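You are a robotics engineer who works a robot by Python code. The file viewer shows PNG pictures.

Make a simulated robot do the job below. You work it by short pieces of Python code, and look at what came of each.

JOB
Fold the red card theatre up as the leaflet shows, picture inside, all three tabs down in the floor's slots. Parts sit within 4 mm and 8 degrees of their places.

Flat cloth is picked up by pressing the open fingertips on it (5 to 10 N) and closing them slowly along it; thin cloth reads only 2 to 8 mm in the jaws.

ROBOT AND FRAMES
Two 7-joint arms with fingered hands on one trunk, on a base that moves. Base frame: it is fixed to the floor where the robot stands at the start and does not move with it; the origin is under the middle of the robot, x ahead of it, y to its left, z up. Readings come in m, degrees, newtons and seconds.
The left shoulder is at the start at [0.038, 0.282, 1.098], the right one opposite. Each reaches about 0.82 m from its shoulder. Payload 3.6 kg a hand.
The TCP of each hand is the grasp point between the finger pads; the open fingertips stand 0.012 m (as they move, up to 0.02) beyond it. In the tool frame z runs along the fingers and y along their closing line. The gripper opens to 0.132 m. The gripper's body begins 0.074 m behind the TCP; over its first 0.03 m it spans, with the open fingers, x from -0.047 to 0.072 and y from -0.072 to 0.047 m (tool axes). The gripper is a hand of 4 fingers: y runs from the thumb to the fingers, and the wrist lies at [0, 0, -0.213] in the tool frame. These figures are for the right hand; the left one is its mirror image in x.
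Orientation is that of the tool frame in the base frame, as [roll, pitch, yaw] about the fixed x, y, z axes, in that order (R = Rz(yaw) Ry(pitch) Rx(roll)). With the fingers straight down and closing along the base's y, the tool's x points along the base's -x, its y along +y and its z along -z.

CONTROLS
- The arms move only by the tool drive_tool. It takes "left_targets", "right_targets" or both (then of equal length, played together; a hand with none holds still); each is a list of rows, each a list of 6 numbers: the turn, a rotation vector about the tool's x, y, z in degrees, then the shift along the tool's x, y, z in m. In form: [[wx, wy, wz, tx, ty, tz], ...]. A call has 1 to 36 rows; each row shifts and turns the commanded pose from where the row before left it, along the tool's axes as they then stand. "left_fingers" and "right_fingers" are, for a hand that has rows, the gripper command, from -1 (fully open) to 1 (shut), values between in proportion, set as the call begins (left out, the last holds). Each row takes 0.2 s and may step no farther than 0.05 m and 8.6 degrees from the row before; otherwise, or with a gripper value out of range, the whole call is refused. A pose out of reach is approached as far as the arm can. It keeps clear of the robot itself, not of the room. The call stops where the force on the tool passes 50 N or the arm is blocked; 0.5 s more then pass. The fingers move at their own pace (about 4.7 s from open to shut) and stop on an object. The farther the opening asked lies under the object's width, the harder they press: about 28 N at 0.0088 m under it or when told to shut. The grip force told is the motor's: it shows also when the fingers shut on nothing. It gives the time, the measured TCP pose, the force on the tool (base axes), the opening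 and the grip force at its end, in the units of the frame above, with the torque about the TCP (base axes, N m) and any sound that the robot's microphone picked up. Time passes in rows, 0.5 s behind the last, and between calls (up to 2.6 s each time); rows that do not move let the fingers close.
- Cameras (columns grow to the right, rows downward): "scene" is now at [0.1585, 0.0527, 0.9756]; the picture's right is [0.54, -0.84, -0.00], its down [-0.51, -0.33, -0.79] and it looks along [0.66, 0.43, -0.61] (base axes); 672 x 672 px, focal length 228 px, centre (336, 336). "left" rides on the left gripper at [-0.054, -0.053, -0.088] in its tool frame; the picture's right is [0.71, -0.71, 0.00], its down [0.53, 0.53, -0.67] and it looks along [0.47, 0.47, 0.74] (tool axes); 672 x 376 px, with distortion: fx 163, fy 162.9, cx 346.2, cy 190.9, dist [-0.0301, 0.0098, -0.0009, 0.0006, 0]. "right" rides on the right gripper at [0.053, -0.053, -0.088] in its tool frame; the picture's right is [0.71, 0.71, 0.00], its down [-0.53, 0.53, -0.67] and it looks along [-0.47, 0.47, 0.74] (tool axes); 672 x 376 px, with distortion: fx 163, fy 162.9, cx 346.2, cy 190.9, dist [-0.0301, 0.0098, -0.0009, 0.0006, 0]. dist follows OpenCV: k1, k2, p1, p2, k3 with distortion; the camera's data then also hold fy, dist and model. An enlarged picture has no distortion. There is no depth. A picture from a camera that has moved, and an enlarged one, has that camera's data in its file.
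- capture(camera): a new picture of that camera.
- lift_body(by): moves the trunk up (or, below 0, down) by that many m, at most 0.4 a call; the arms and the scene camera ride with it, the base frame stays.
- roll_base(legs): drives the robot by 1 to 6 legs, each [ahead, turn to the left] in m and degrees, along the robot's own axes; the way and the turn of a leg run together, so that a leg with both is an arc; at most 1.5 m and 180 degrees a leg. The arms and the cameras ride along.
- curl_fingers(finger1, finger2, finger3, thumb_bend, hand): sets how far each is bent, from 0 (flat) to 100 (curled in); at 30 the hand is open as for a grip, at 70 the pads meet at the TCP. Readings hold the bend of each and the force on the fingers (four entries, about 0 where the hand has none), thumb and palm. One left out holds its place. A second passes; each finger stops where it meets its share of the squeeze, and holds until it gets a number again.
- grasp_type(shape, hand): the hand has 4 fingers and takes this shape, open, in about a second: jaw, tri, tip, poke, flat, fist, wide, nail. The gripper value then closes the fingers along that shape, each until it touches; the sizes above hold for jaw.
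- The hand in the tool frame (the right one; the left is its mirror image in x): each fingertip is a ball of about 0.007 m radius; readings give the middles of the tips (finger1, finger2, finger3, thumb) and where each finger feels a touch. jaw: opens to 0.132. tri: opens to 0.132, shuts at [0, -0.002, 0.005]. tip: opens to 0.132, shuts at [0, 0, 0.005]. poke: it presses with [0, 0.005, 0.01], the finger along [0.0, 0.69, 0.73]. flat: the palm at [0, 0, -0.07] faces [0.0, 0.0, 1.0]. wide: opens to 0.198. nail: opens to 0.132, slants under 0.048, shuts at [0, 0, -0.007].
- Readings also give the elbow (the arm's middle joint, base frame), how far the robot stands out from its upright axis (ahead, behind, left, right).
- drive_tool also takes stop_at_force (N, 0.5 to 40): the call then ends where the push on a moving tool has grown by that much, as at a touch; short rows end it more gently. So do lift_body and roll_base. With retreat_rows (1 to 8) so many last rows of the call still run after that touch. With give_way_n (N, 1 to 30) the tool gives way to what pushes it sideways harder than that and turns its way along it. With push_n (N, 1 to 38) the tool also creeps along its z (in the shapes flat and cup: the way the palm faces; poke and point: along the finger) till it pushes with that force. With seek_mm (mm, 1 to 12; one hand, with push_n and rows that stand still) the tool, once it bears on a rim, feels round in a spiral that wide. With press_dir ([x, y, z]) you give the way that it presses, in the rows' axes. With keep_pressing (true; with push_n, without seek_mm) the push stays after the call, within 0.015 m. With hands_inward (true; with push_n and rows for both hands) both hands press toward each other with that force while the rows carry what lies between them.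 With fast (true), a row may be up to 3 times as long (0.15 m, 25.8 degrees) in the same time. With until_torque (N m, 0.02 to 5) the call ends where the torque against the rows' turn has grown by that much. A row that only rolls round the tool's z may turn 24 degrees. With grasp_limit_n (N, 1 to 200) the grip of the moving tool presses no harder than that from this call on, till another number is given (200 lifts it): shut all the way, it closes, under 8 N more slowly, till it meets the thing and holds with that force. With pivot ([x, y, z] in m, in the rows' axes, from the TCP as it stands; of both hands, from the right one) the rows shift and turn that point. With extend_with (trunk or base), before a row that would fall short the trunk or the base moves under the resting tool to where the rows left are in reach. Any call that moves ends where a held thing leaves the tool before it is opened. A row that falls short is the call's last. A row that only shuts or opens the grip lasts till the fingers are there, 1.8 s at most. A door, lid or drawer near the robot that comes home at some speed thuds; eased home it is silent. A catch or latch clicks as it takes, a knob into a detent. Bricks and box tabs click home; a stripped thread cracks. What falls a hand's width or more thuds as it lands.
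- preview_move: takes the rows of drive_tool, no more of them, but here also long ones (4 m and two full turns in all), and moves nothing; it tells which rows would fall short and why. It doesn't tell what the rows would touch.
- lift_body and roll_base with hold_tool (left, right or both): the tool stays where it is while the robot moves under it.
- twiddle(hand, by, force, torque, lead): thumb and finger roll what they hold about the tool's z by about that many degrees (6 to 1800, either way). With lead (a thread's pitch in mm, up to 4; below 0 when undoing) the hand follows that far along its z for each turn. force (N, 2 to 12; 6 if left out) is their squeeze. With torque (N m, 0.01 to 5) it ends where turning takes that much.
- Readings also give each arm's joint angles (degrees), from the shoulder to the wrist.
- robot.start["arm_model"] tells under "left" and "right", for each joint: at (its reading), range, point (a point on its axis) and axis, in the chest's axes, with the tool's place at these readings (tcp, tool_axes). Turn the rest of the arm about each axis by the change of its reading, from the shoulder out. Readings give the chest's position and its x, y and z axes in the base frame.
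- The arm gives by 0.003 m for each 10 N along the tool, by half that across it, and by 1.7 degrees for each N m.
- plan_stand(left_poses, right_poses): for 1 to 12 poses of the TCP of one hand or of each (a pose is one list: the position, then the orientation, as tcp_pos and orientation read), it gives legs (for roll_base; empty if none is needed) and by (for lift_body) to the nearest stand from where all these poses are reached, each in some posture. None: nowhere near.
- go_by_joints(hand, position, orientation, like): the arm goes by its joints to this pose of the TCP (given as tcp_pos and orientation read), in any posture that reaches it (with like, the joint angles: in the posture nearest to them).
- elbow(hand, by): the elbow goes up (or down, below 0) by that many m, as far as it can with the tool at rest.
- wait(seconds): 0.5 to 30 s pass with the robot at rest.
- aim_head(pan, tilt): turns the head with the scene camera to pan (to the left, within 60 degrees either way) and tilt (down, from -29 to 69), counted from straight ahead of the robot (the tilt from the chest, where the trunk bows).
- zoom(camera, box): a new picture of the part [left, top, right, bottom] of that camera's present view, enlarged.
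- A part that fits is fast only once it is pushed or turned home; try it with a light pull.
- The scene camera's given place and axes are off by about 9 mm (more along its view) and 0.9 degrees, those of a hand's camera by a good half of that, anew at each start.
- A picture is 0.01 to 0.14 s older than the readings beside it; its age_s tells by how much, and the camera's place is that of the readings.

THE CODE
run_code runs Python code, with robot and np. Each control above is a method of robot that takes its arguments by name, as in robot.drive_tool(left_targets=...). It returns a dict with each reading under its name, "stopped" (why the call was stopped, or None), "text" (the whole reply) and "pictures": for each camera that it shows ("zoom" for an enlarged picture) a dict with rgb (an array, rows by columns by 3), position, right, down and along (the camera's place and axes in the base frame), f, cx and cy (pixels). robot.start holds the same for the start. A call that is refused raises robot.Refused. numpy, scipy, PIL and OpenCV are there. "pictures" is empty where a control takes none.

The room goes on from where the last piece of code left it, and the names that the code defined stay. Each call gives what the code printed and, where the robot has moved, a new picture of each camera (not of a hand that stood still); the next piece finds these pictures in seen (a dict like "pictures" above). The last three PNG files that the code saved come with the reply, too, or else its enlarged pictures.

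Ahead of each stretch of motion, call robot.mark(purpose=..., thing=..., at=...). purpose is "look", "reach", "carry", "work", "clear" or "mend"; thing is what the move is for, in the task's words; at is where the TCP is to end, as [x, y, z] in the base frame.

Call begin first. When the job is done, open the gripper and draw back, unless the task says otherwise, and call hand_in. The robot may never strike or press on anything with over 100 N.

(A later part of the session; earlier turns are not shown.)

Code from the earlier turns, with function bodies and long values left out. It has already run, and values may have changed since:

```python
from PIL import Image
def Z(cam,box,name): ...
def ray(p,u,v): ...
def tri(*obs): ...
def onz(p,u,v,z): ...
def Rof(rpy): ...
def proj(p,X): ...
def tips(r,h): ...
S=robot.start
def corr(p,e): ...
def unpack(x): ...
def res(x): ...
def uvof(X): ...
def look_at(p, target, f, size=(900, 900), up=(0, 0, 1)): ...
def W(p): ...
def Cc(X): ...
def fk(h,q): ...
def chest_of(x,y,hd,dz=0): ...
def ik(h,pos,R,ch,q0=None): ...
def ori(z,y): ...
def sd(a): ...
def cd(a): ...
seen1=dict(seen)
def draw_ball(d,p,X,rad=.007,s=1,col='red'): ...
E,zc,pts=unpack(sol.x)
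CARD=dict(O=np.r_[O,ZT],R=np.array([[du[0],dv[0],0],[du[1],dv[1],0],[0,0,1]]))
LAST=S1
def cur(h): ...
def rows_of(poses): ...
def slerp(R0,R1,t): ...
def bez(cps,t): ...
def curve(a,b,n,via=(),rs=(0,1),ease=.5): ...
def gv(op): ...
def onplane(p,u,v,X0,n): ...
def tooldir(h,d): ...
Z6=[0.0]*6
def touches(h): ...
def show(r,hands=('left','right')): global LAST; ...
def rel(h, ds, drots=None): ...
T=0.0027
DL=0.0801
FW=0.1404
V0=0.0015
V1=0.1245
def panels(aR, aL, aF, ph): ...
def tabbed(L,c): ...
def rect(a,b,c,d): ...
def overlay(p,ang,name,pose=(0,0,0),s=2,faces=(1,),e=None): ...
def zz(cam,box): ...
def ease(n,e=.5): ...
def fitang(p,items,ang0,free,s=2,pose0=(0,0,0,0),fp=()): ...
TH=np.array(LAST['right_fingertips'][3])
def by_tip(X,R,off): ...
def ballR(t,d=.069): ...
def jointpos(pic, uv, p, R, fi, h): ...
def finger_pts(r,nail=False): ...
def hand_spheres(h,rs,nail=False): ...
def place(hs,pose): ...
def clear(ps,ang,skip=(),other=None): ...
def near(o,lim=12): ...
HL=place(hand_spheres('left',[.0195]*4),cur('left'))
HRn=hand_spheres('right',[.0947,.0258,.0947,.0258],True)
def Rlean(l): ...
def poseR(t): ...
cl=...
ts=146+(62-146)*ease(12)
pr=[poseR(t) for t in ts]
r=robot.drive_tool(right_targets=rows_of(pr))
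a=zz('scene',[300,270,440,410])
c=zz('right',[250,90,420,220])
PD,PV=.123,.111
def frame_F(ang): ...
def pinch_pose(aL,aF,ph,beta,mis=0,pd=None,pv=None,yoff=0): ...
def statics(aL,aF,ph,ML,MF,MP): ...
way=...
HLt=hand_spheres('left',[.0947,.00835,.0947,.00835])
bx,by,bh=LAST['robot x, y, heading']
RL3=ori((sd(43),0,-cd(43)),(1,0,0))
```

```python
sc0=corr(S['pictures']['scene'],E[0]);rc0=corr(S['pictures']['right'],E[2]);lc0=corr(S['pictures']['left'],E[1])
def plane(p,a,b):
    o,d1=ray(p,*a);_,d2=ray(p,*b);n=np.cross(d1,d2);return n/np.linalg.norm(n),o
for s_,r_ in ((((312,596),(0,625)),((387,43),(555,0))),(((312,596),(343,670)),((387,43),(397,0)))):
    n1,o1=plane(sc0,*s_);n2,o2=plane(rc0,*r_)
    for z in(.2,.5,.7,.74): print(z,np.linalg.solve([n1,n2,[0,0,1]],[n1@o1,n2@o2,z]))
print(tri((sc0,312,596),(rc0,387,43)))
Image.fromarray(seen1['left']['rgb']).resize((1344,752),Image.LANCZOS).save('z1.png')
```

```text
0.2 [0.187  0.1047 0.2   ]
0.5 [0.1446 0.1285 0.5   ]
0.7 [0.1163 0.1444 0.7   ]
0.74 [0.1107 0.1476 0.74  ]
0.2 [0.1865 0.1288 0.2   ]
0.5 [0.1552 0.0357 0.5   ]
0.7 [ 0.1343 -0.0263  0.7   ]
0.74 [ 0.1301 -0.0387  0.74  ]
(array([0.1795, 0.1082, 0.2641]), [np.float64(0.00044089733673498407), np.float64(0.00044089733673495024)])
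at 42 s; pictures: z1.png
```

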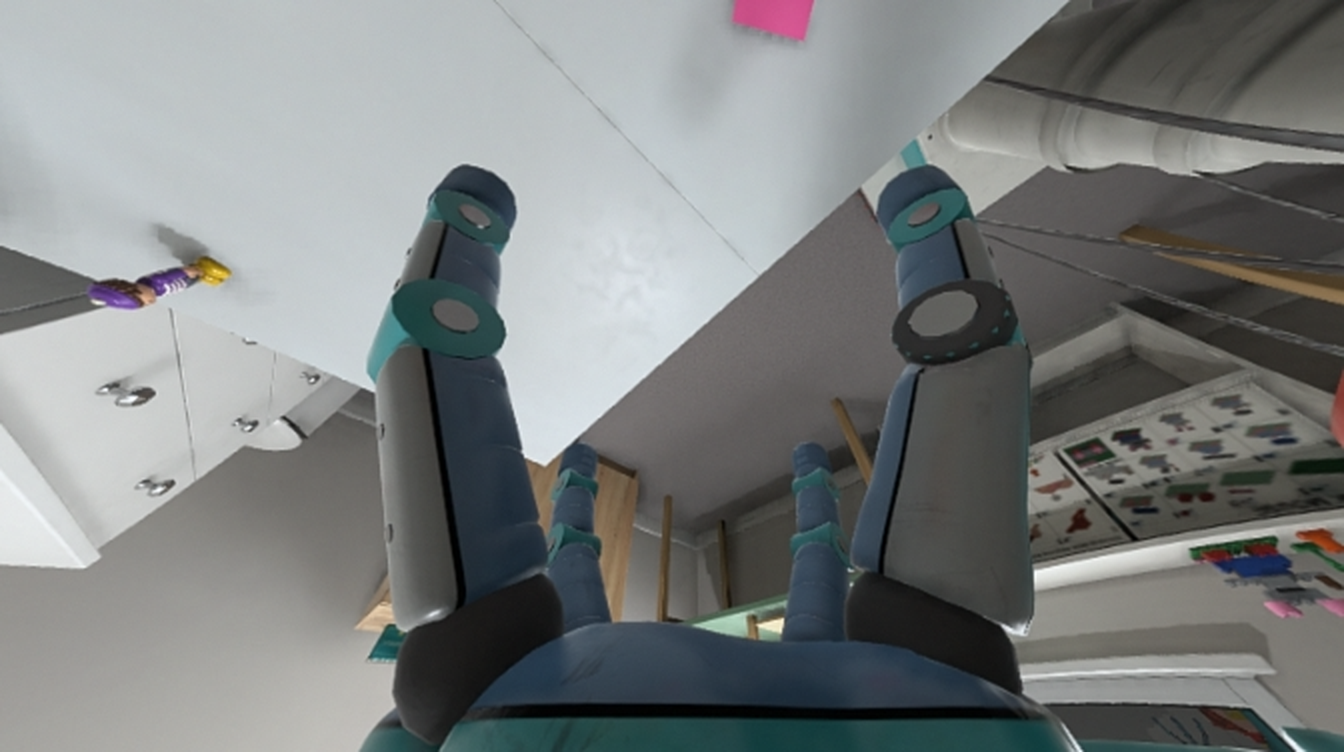

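```python
def Rhold(lean,az):
    d=np.array([cd(az),sd(az),0]);z=-(sd(lean)*d+np.array([0,0,cd(lean)]))
    side=np.array([-sd(az),cd(az),0]);low=cd(lean)*d-np.array([0,0,sd(lean)])
    return ori(z,-side+low)
RA=Rhold(40,-40)
print('cam at',(RA@[.053,-.053,-.088])@CARD['R'])
HRs=hand_spheres('right',[.0095]*4)
poseA=(W((.03,-.038,.0185)),RA);print(near(clear(place(HRs,poseA),(71,64,58,0),other=place(HLt,pinch_pose(*way[2]))),40))
p0,R0=cur('right');c0=Cc(p0)
pr=curve((p0,R0),(W((.075,-.02,.12)),slerp(R0,RA,.3)),9,via=[W(c0+[.014,0,.045]),W(c0+[.015,0,.075])],rs=(.45,1))
pl=curve(cur('left'),(W((-.13,.0,.11)),RL3),9,via=[W((-.045,.035,.10))],rs=(.1,1))
HLj=hand_spheres('left',[.0195]*4)
for a_,b_ in zip(pl,pr): print(near(clear(place(HRn,b_),(71,0,0,0),other=place(HLj,a_)),10),near(clear(place(HLj,a_),(71,0,0,0)),10))
print(np.abs(rows_of(pl)).max(0),np.abs(rows_of(pr)).max(0))
print(near(clear(place(hand_spheres('left',[.0947,.073]*2),pl[-1]),(71,0,0,0),other=place(hand_spheres('right',[.073]*4),pr[-1])),50))
```

```text
cam at [0.0915 0.0211 0.0674]
{'R': (25, 'cam'), 'B': (24, 'f4_2_1.0'), 'G': (1, 'f1_2_1.0'), 'table': (3, 'f1_2_1.0')}
{'R': (5, 'f3_1_0.6')} {'L': (8, 'f4_1_1.0'), 'B': (2, 'f4_2_1.0'), 'table': (5, 'f4_2_1.0')}
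{'R': (8, 'f4_2_1.0')} {}
{'R': (9, 'f4_2_1.0')} {}
{} {}
{} {}
{} {}
{} {}
{} {}
{} {}
{} {}
[0.391  0.1052 6.8655 0.0053 0.0096 0.0172] [0.5165 2.5752 6.9603 0.0149 0.0101 0.0137]
{'F': (47, 'f4_2_1.0'), 'house': (48, 'f3_2_1.0')}
at 42 s; pictures: none, as the robot has not moved
```

```python
robot.mark(purpose='clear',thing='right side wall and back panel',at=pr[-1][0].tolist())
r=robot.drive_tool(left_targets=rows_of(pl),right_targets=rows_of(pr));show(r)
robot.mark(purpose='reach',thing='floor and the left wing of the card theatre',at=W((-.288,.03,.03)).tolist())
r=robot.grasp_type(shape='tip',hand='left');show(r,[])
r=robot.curl_fingers(finger1=72,finger2=72,finger3=72,thumb_bend=72,hand='right');show(r);print(r['right_fingertips'],r['right_bend'],r['right_shape'],r['left_fingertips'])
```

```text
t 44.5 stopped None
left tcp [-0.1297 -0.0003  0.1084] F [-0.6  1.1  0.4] w 0.0253 ff [0.0, 0.1, 0.1, 0.0, 0.0, 0.1] q [43.0, 46.5, -34.1, 97.3, 95.2, -76.3, -53.0]
   tips [[-125.7, -20.9, 104.6], [-112.3, -0.7, 117.9], [-126.9, 20.4, 104.5], [-141.3, -0.6, 91.9]] touch [None, None, None, None] None
right tcp [ 0.0748 -0.0194  0.1183] F [-0.2  0.3 -0.6] w 0.0384 ff [0.1, 0.0, 0.0, 0.0, 0.0, 0.0] q [72.8, 36.5, -66.3, 112.7, 67.1, -83.3, -24.1]
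   tips [[118.1, -102.1, 100.1], [53.3, -32.2, 127.5], [34.7, 60.3, 150.4], [98.7, -8.6, 122.7]] touch [None, None, None, None] None
t 45.4 stopped None
t 46.7 stopped None
   left_mean force [-0.13, -0.17, 0.14]
   right_mean force [0.3, -0.05, 0.09]
left tcp [-0.1296 -0.0004  0.1081] F [-1.1 -0.5 -0.7] w 0.1317 ff [0.0, 0.0, 0.0, 0.0, 0.0, 0.0] q [43.1, 46.5, -34.2, 97.3, 95.1, -76.3, -52.9]
   tips [[-134.7, -95.9, 114.9], [-73.2, 0.4, 154.0], [-136.7, 95.5, 115.3], [-179.8, -1.9, 54.6]] touch [None, None, None, None] None
right tcp [ 0.0749 -0.0192  0.1181] F [-0.5 -0.8  0.4] w 0.027 ff [0.0, 0.0, 0.0, 0.1, 0.0, 0.0] q [72.7, 36.5, -66.3, 112.6, 67.1, -83.3, -24.1]
   tips [[88.4, -51.3, 92.5], [67.7, -21.9, 117.8], [54.9, 17.8, 113.4], [77.2, -17.8, 115.5]] touch [None, None, None, None] None
[[0.0403, 0.0006, 0.0156], [-0.0007, 0.0075, 0.0013], [-0.0393, -0.0004, 0.0156], [0.0005, -0.003, 0.0022]] [46.0, 71.0, 46.0, 71.0] fingers [[-0.0955, 0.0003, -0.0088], [0.0004, 0.0725, 0.0046], [0.0959, 0.0002, -0.0099], [-0.0011, -0.0732, 0.0051]]
at 47 s; pictures: scene, right, left
```

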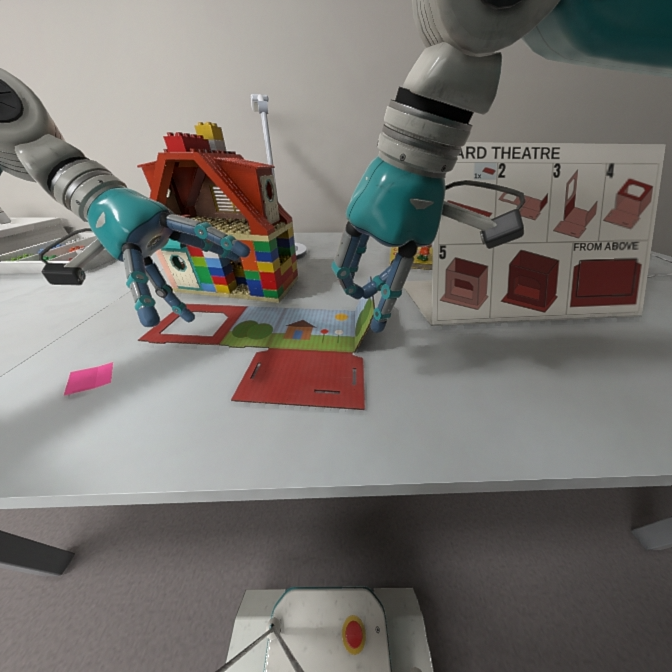

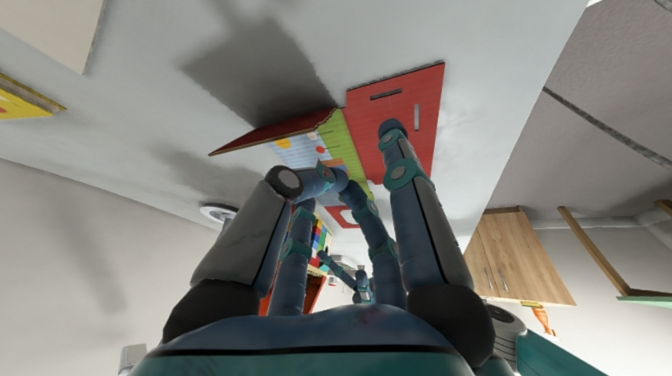

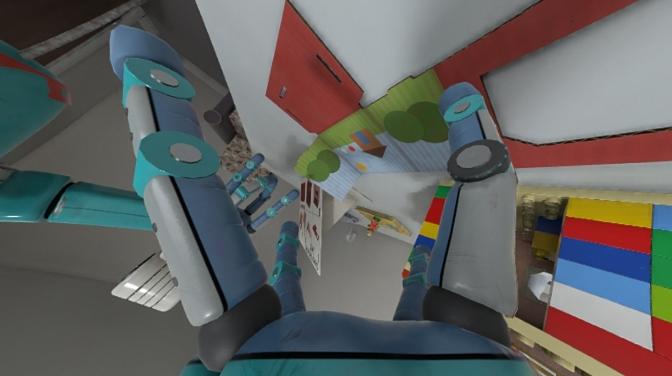

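```python
pr=curve(cur('right'),(W((.03,-.038,.04)),RA),16,via=[W((.04,-.04,.11))])
pl=curve(cur('left'),(W((-.294,.03,.05)),RL3),16,via=[W((-.28,.02,.12))])
r=robot.drive_tool(left_targets=rows_of(pl),right_targets=rows_of(pr),left_fingers=gv(.034));show(r)
r=robot.roll_base(legs=[[0.04,-12]],hold_tool='both');show(r);print(r['robot x, y, heading'],r['right_fingertips'],r['right_bend'],r['left_fingertips'])
a=zz('scene',[60,240,380,470]);overlay(a,(71,0,0,0),'z2',s=2,faces=(1,),pose=(0,0,0));print(Cc(a['position']))
```

```text
t 50.4 stopped None
left tcp [-0.2947  0.0291  0.0496] F [-0.2 -0.6 -0.5] w 0.0338 ff [0.0, 0.1, 0.0, 0.1, 0.0, 0.1] q [40.8, 50.2, -28.8, 67.4, 102.1, -86.5, -85.9]
   tips [[-300.4, -66.2, 55.3], [-274.0, 28.7, 62.1], [-301.2, 125.0, 56.8], [-308.8, 29.5, 29.2]] touch [None, None, None, None] None
right tcp [ 0.0295 -0.038   0.041 ] F [ 0.2  0.7 -0.4] w 0.0 ff [0.0, 0.0, 0.1, 0.1, 0.0, 0.0] q [70.7, 36.0, -89.5, 118.3, 27.3, -57.6, -64.8]
   tips [[34.3, -34.0, 32.1], [27.4, -41.8, 35.7], [18.7, -36.9, 41.3], [27.7, -31.8, 40.2]] touch [None, None, None, None] None
t 53.3 stopped None
left tcp [-0.2936  0.0265  0.0491] F [-0.4  0.  -0.2] w 0.0339 ff [0.0, 0.0, 0.0, 0.1, 0.0, 0.0] q [9.5, 69.3, -14.0, 93.9, 111.2, -73.9, -80.5]
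   tips [[-299.4, -68.8, 54.7], [-272.8, 26.1, 61.6], [-299.9, 122.4, 56.5], [-307.7, 27.0, 28.8]] touch [None, None, None, None] None
right tcp [ 0.0295 -0.0404  0.0414] F [-0.3  0.4  0.3] w 0.0 ff [0.0, 0.1, 0.1, 0.0, 0.0, 0.0] q [73.7, 25.9, -91.1, 115.7, 29.5, -56.3, -69.0]
   tips [[34.3, -36.5, 32.5], [27.3, -44.3, 36.1], [18.7, -39.3, 41.7], [27.7, -34.2, 40.5]] touch [None, None, None, None] None
[0.1384, 0.0843, 24.0] [[0.009, 0.0003, 0.006], [-0.0002, 0.0059, 0.0035], [-0.0093, -0.0007, 0.0055], [0.0, -0.0051, 0.0041]] [68.0, 71.0, 68.0, 70.0] [[-0.0953, -0.0003, -0.0079], [-0.0004, 0.0237, 0.0049], [0.0959, 0.0002, -0.0099], [0.0005, -0.0242, 0.0053]]
[ 0.0873 -0.2344  0.2393]
at 53 s; pictures: scene, right, left, z2.png
```

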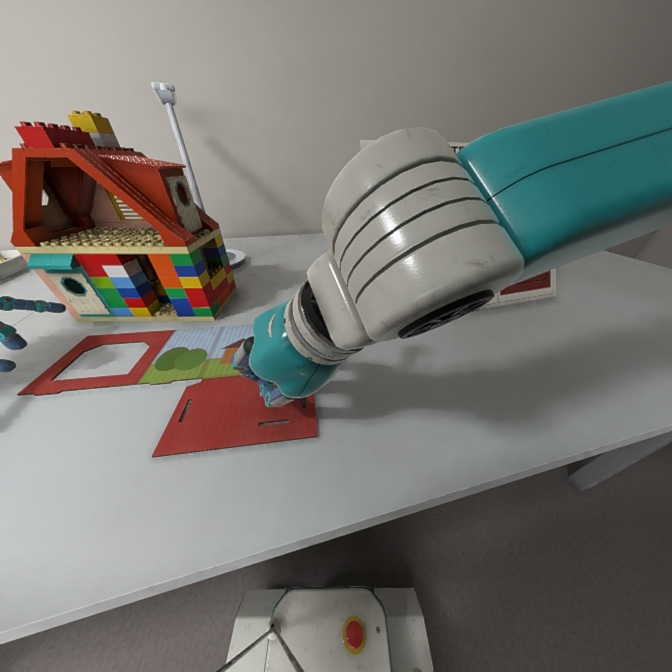

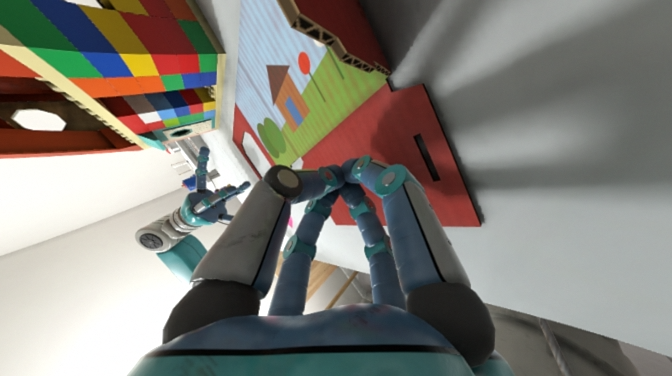

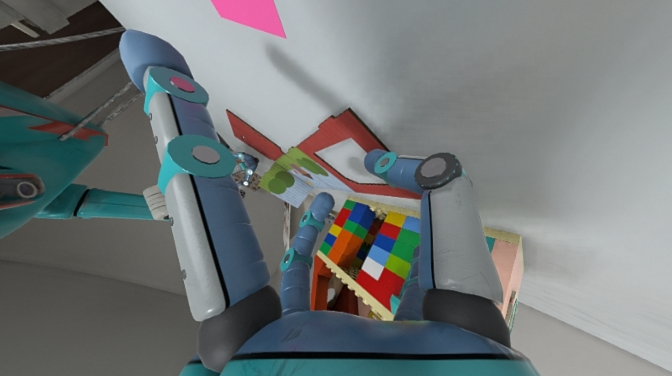

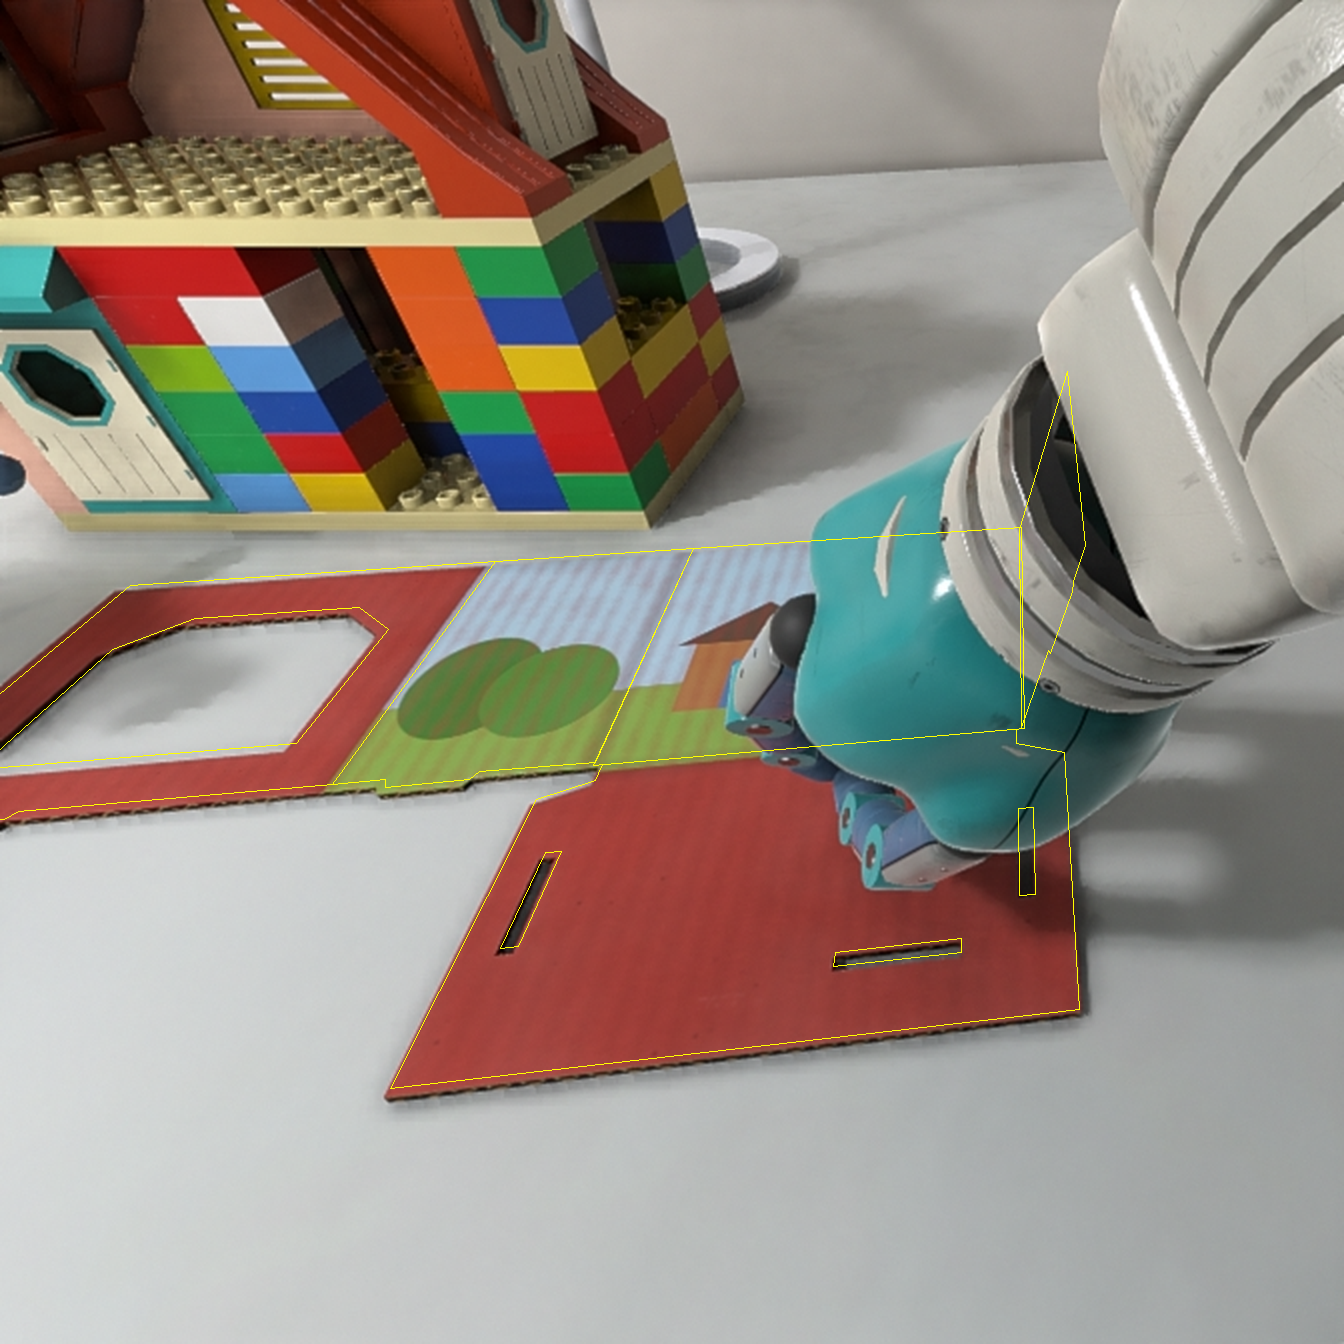

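```python
r=robot.aim_head(pan=24,tilt=37.6);show(r,[])
robot.mark(purpose='reach',thing='floor and the end of the left wing',at=W((-.29,.027,.030)).tolist())
r=robot.drive_tool(left_targets=rel('left',np.outer(np.diff(ease(4)),[.003,0,-.0185])),right_targets=rel('right',np.outer(np.diff(ease(4)),[0,.002,-.021])));show(r)
robot.mark(purpose='work',thing='hold the card theatre down by its floor',at=W((.03,-.038,.018)).tolist())
r=robot.drive_tool(right_targets=[Z6]*4,push_n=13,press_dir=tooldir('right',(0,0,-1)),keep_pressing=True);show(r)
a=zz('scene',[110,240,410,470]);overlay(a,(71,0,0,0),'z2',s=2,faces=(1,),pose=(-.0007,-.0005,.5));print(Cc(a['position']))
c=zz('left',[300,100,460,220]);overlay(c,(71,0,0,0),'z1',s=1,faces=(1,),pose=(-.0007,-.0005,.5))
```

```text
t 54.6 stopped None
t 55.8 stopped None
left tcp [-0.2912  0.0262  0.0312] F [-0.4 -0.8  0.7] w 0.0339 ff [0.1, 0.0, 0.0, 0.0, 0.0, 0.1] q [9.7, 67.3, -15.3, 92.4, 109.6, -73.2, -81.8]
   tips [[-297.0, -69.1, 36.8], [-270.5, 25.7, 43.7], [-297.5, 122.1, 38.6], [-305.4, 26.7, 10.9]] touch [None, None, None, None] None
right tcp [ 0.0279 -0.0383  0.021 ] F [ 0.5 -0.3  0.3] w 0.0 ff [0.1, 0.1, 0.0, 0.0, 0.0, 0.1] q [71.6, 24.8, -92.4, 112.9, 27.0, -54.5, -69.3]
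   tips [[32.8, -34.4, 12.1], [25.8, -42.2, 15.7], [17.2, -37.2, 21.3], [26.1, -32.1, 20.1]] touch [None, None, None, None] None
t 57.0 stopped None
   left_mean force [-0.05, -0.05, 0.1]
   right_mean force [1.85, -2.12, 10.31]
   right_still pressing with 13
left tcp [-0.2922  0.0255  0.0302] F [-1.   0.6  0.5] w 0.0339 ff [0.0, 0.0, 0.0, 0.0, 0.0, 0.0] q [9.7, 67.2, -15.4, 92.4, 109.5, -73.2, -81.8]
   tips [[-298.0, -69.8, 35.8], [-271.5, 25.0, 42.7], [-298.5, 121.4, 37.6], [-306.4, 26.0, 9.9]] touch [None, None, None, None] None
right tcp [ 0.0298 -0.0365  0.0179] F [ 3.8  1.  13.8] w 0.0 ff [21.8, 0.0, 0.0, 0.0, 0.0, 0.0] q [71.1, 24.8, -92.7, 112.4, 26.2, -54.1, -69.3]
   tips [[34.4, -33.2, 11.6], [28.0, -41.6, 11.9], [19.0, -35.4, 18.3], [28.0, -30.3, 17.1]] touch [[32.9, -34.6, 9.1], None, None, None] [[0.0071, 0.0022, 0.006], None, None, None]
[ 0.0463 -0.2337  0.2394]
at 57 s; pictures: scene, right, left, z2.png, z1.png
```

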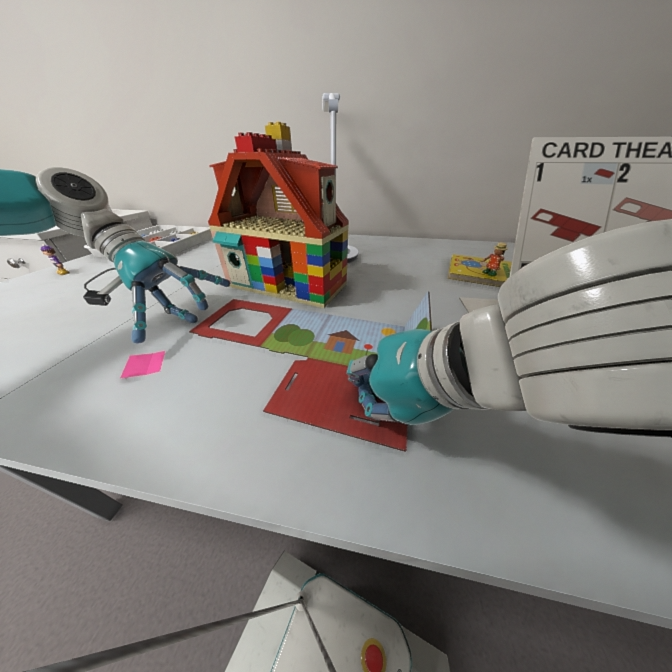

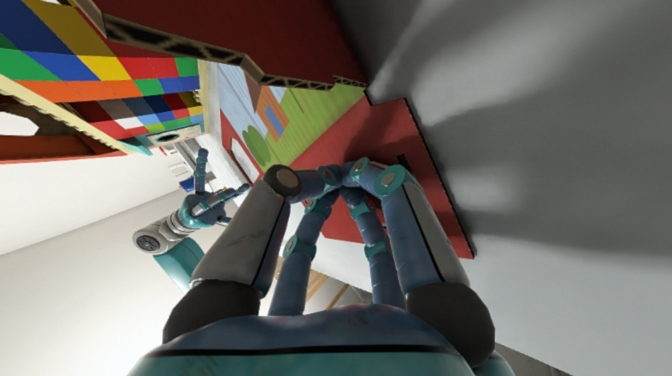

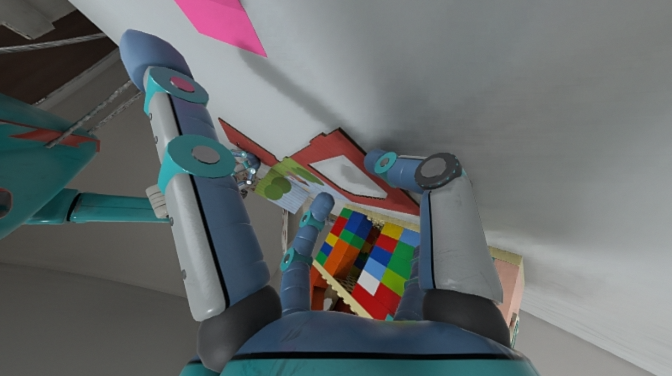

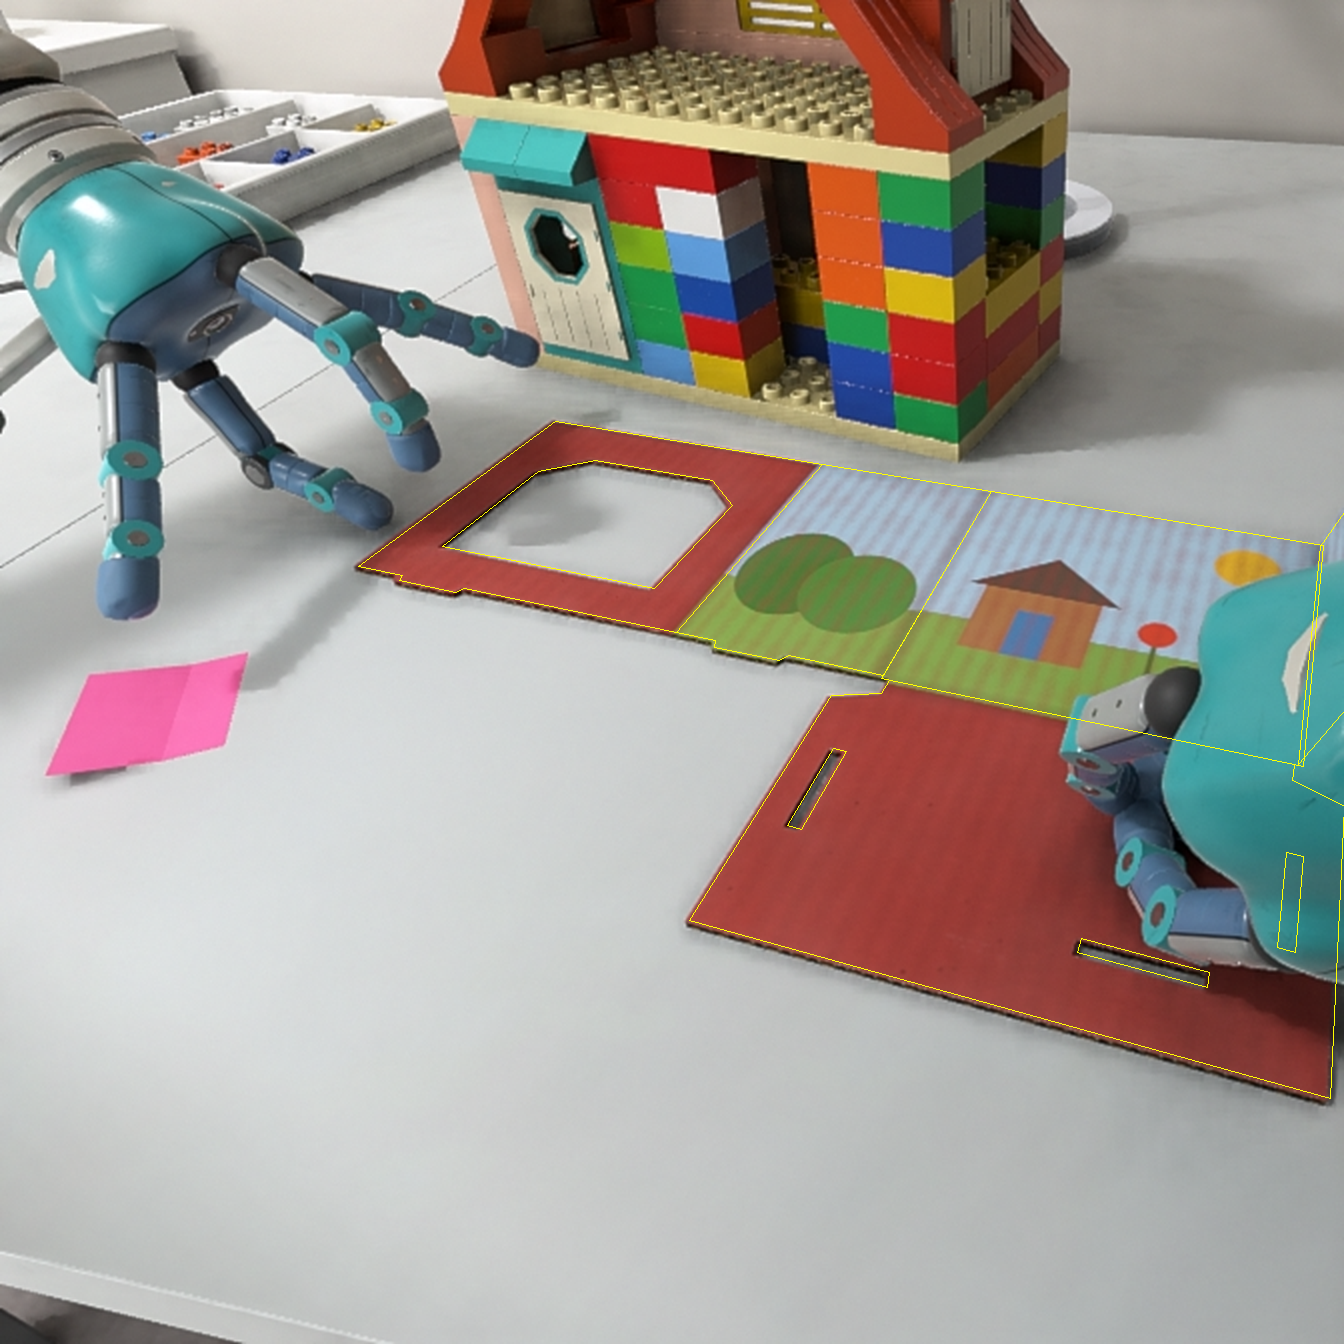

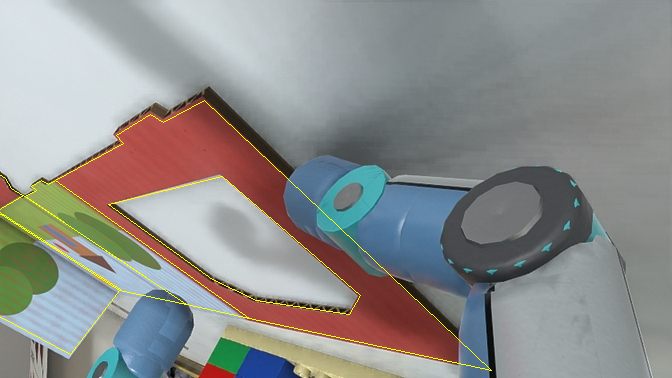

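```python
robot.mark(purpose='work',thing='get the nail onto the edge of the left wing',at=W((-.281,.026,.029)).tolist())
r=robot.drive_tool(left_targets=rel('left',[(.001,0,-.0007),(.002,0,0),(.002,0,0),(.002,0,0),(.002,0,0),(.001,0,0),(.001,0,0),(0,0,0),(0,0,0)]),push_n=2,press_dir=tooldir('left',(0,0,-1)));show(r)
print(np.array(r['left_mean force'])@CARD['R'],r['left_fingertips'])
c=zz('left',[330,120,430,190]);overlay(c,(71,0,0,0),'z1',s=1,faces=(1,),pose=(-.0007,-.0005,.5))
a=zz('scene',[160,290,240,350]);overlay(a,(71,0,0,0),'z2',s=1,faces=(1,),pose=(-.0007,-.0005,.5))
```

```text
t 59.2 stopped None
   left_mean force [-2.03, 3.76, 3.23]
   right_mean force [2.4, -2.45, 12.77]
   right_still pressing with 13
left tcp [-0.2821  0.025   0.0268] F [-4.6  0.4  3.4] w 0.0336 ff [0.0, 0.0, 0.0, 0.1, 5.8, 0.1] q [10.2, 66.4, -16.2, 93.5, 108.1, -72.2, -80.2]
   tips [[-287.9, -70.3, 32.1], [-261.3, 24.5, 39.1], [-288.4, 120.9, 34.6], [-295.4, 25.5, 7.6]] touch [None, None, None, [-291.4, 25.8, 3.4]] [None, None, None, [0.0007, -0.0226, 0.011]]
right tcp [ 0.0298 -0.0366  0.0178] F [ 3.8  0.1 12.3] w 0.0 ff [21.3, 0.1, 0.0, 0.0, 0.0, 0.0] q [71.1, 24.8, -92.7, 112.4, 26.2, -54.1, -69.3]
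   tips [[34.3, -33.3, 11.5], [27.4, -40.3, 12.7], [19.0, -35.5, 18.2], [27.9, -30.4, 17.0]] touch [[32.7, -33.0, 9.0], None, None, None] [[0.0073, 0.0007, 0.0067], None, None, None]
[-4.2699  0.1631  3.23  ] [[-0.0953, -0.0003, -0.0079], [-0.0004, 0.0237, 0.0049], [0.0959, 0.0002, -0.0099], [0.0004, -0.0227, 0.0052]]
at 59 s; pictures: scene, left, z1.png, z2.png
```

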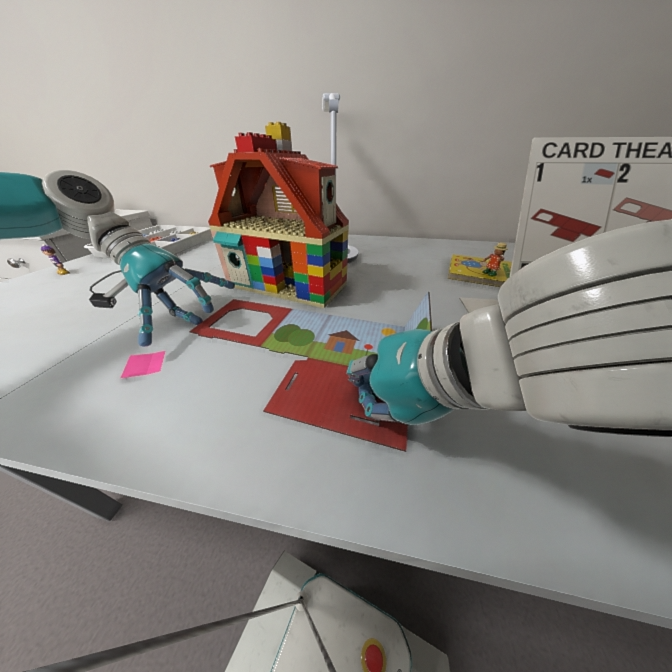

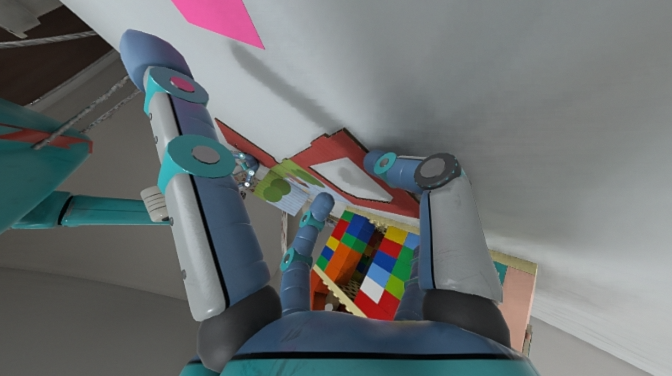

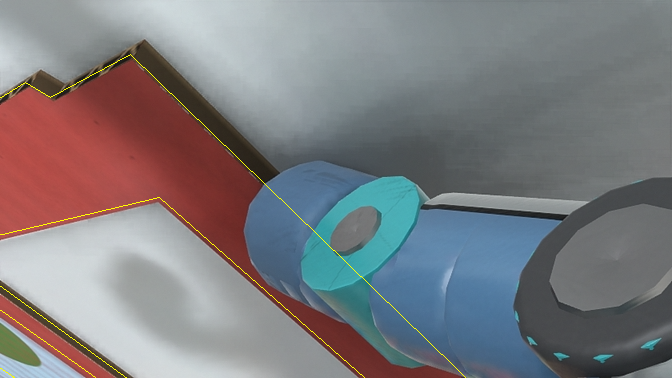

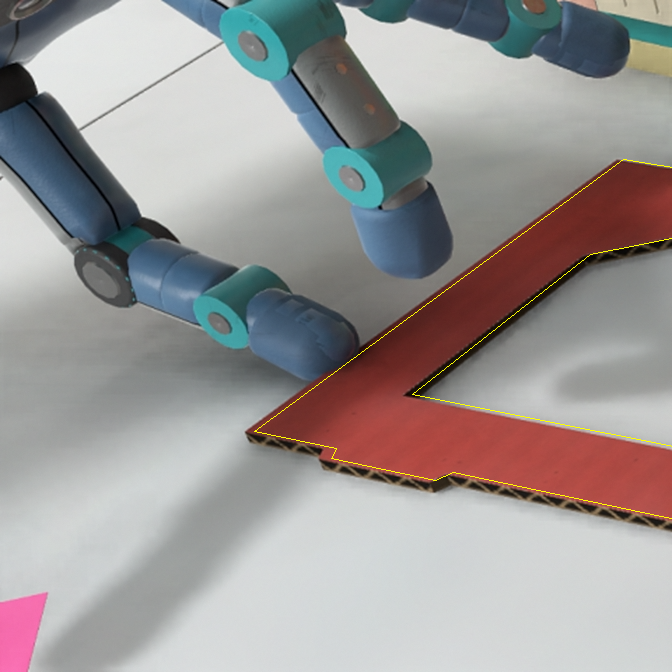

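```python
hs=np.array([0,0,.002,.005,.009,.014,.020,.027,.034,.039,.042]);ex=np.array([0,.0002,.0005,.0007]+[.0008]*7);un=np.array([0]+[.002]*10)
path=np.c_[FW-np.sqrt(FW**2-hs**2)+ex,0*hs,hs+un]
robot.mark(purpose='work',thing='raise the end of the left wing',at=(cur('left')[0]+CARD['R']@path[-1]).tolist())
r=robot.drive_tool(left_targets=rel('left',np.diff(path,axis=0)));show(r)
a=zz('scene',[140,240,330,400]);overlay(a,(71,0,17,0),'z2',s=2,faces=(1,),pose=(-.0007,-.0005,.5))
```

```text
t 61.7 stopped None
   right_still pressing with 13
left tcp [-0.276   0.0251  0.0713] F [-7.4  1.   2.1] w 0.0345 ff [0.0, 0.1, 0.0, 0.0, 7.1, 0.0] q [10.6, 70.2, -13.2, 98.8, 110.2, -73.4, -74.6]
   tips [[-281.6, -70.2, 76.8], [-255.2, 24.7, 83.5], [-282.4, 121.0, 78.9], [-290.3, 25.4, 51.8]] touch [None, None, None, [-286.3, 26.9, 44.5]] [None, None, None, [0.0017, -0.0256, 0.013]]
right tcp [ 0.0298 -0.0365  0.0178] F [ 3.8  0.9 12.6] w 0.0 ff [21.6, 0.0, 0.0, 0.1, 0.0, 0.0] q [71.1, 24.9, -92.7, 112.5, 26.3, -54.1, -69.3]
   tips [[34.4, -33.2, 11.5], [27.5, -40.2, 12.7], [19.0, -35.4, 18.1], [28.0, -30.3, 17.0]] touch [[32.5, -33.1, 9.6], None, None, None] [[0.0067, 0.0006, 0.0063], None, None, None]
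at 62 s; pictures: scene, left, z2.png
```

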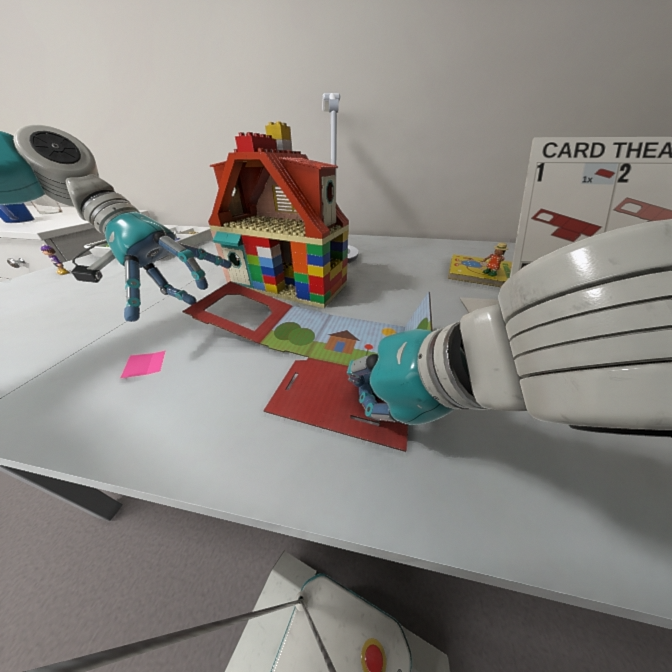

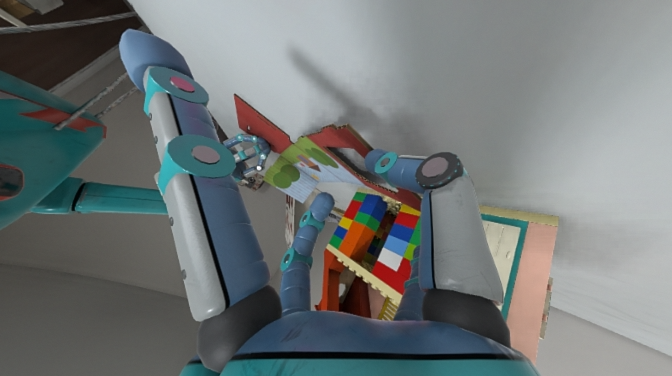

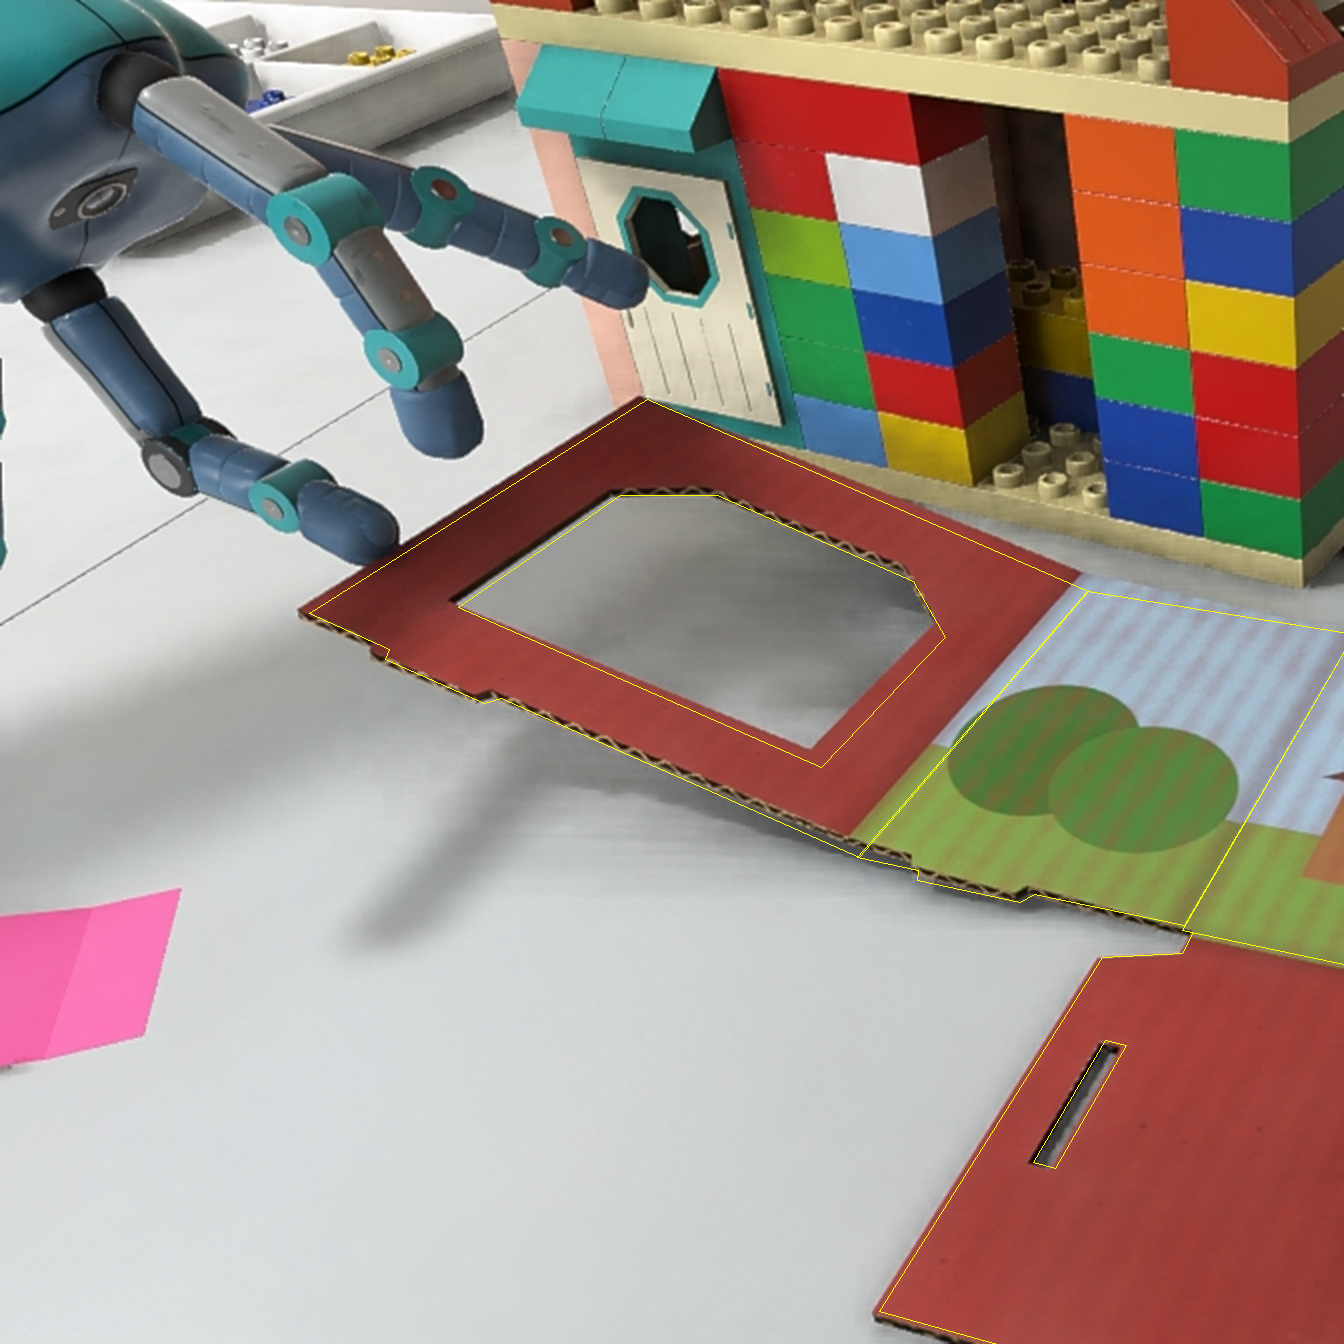

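```python
PZ=(-.0012,-.0005,.5,0)
x,f_=fitang(a,[('F',(FW,V0,1),(299,610)),('F',(FW,V1,1),(641,396)),('L',(DL,V0,1),(848,835)),('L',(DL,V1,1),(1080,573))],(71,4,10,0),[1,2],pose0=PZ);print(x,f_)
tipF=lambda aL,aF,d=FW,s=0:panels(71,aL,aF,0)['F'](d,0,s)
path=[tipF(x[0]+(9-x[0])*s,x[1]+(16-x[1])*s)-s*.0015*np.array([.95,0,-.3]) for s in ease(5)]
end=path[-1]
path+=[end+[-.004,0,.001],end+[-.012,0,-.001],end+[-.021,0,-.012],end+[-.026,0,-.03],end+[-.025,0,-.048],end+[-.021,0,-.061],end+[-.018,0,-.066]]
robot.mark(purpose='work',thing='raise the end of the left wing and get under it',at=(cur('left')[0]+CARD['R']@(path[-1]-path[0])).tolist())
r=robot.drive_tool(left_targets=rel('left',np.diff(path,axis=0)));show(r)
a=zz('scene',[140,240,330,400]);overlay(a,(71,2,6,0),'z2',s=2,faces=(1,),pose=PZ)
```

```text
[ 4.6297 10.0074] [ 2.3 -0.7 -0.4  0.2  3.4  0.2  4.6 -1.3]
t 64.4 stopped None
   right_still pressing with 13
left tcp [-0.2828  0.0272  0.0355] F [0.3 0.7 0.3] w 0.0335 ff [0.1, 0.1, 0.0, 0.1, 0.1, 0.0] q [10.0, 66.2, -14.6, 93.6, 108.1, -73.7, -79.9]
   tips [[-288.8, -68.0, 41.1], [-262.1, 26.7, 48.0], [-288.9, 123.2, 42.9], [-296.0, 27.5, 15.5]] touch [None, None, None, None] None
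right tcp [ 0.0297 -0.0365  0.0178] F [ 3.1  1.7 12.5] w 0.0 ff [21.5, 0.1, 0.1, 0.1, 0.0, 0.0] q [71.1, 24.8, -92.7, 112.4, 26.2, -54.1, -69.3]
   tips [[33.2, -34.7, 12.2], [27.4, -40.3, 12.7], [18.9, -35.5, 18.1], [27.8, -30.3, 17.0]] touch [[32.3, -33.9, 9.0], None, None, None] [[0.0068, 0.0015, 0.0065], None, None, None]
at 64 s; pictures: scene, left, z2.png
```

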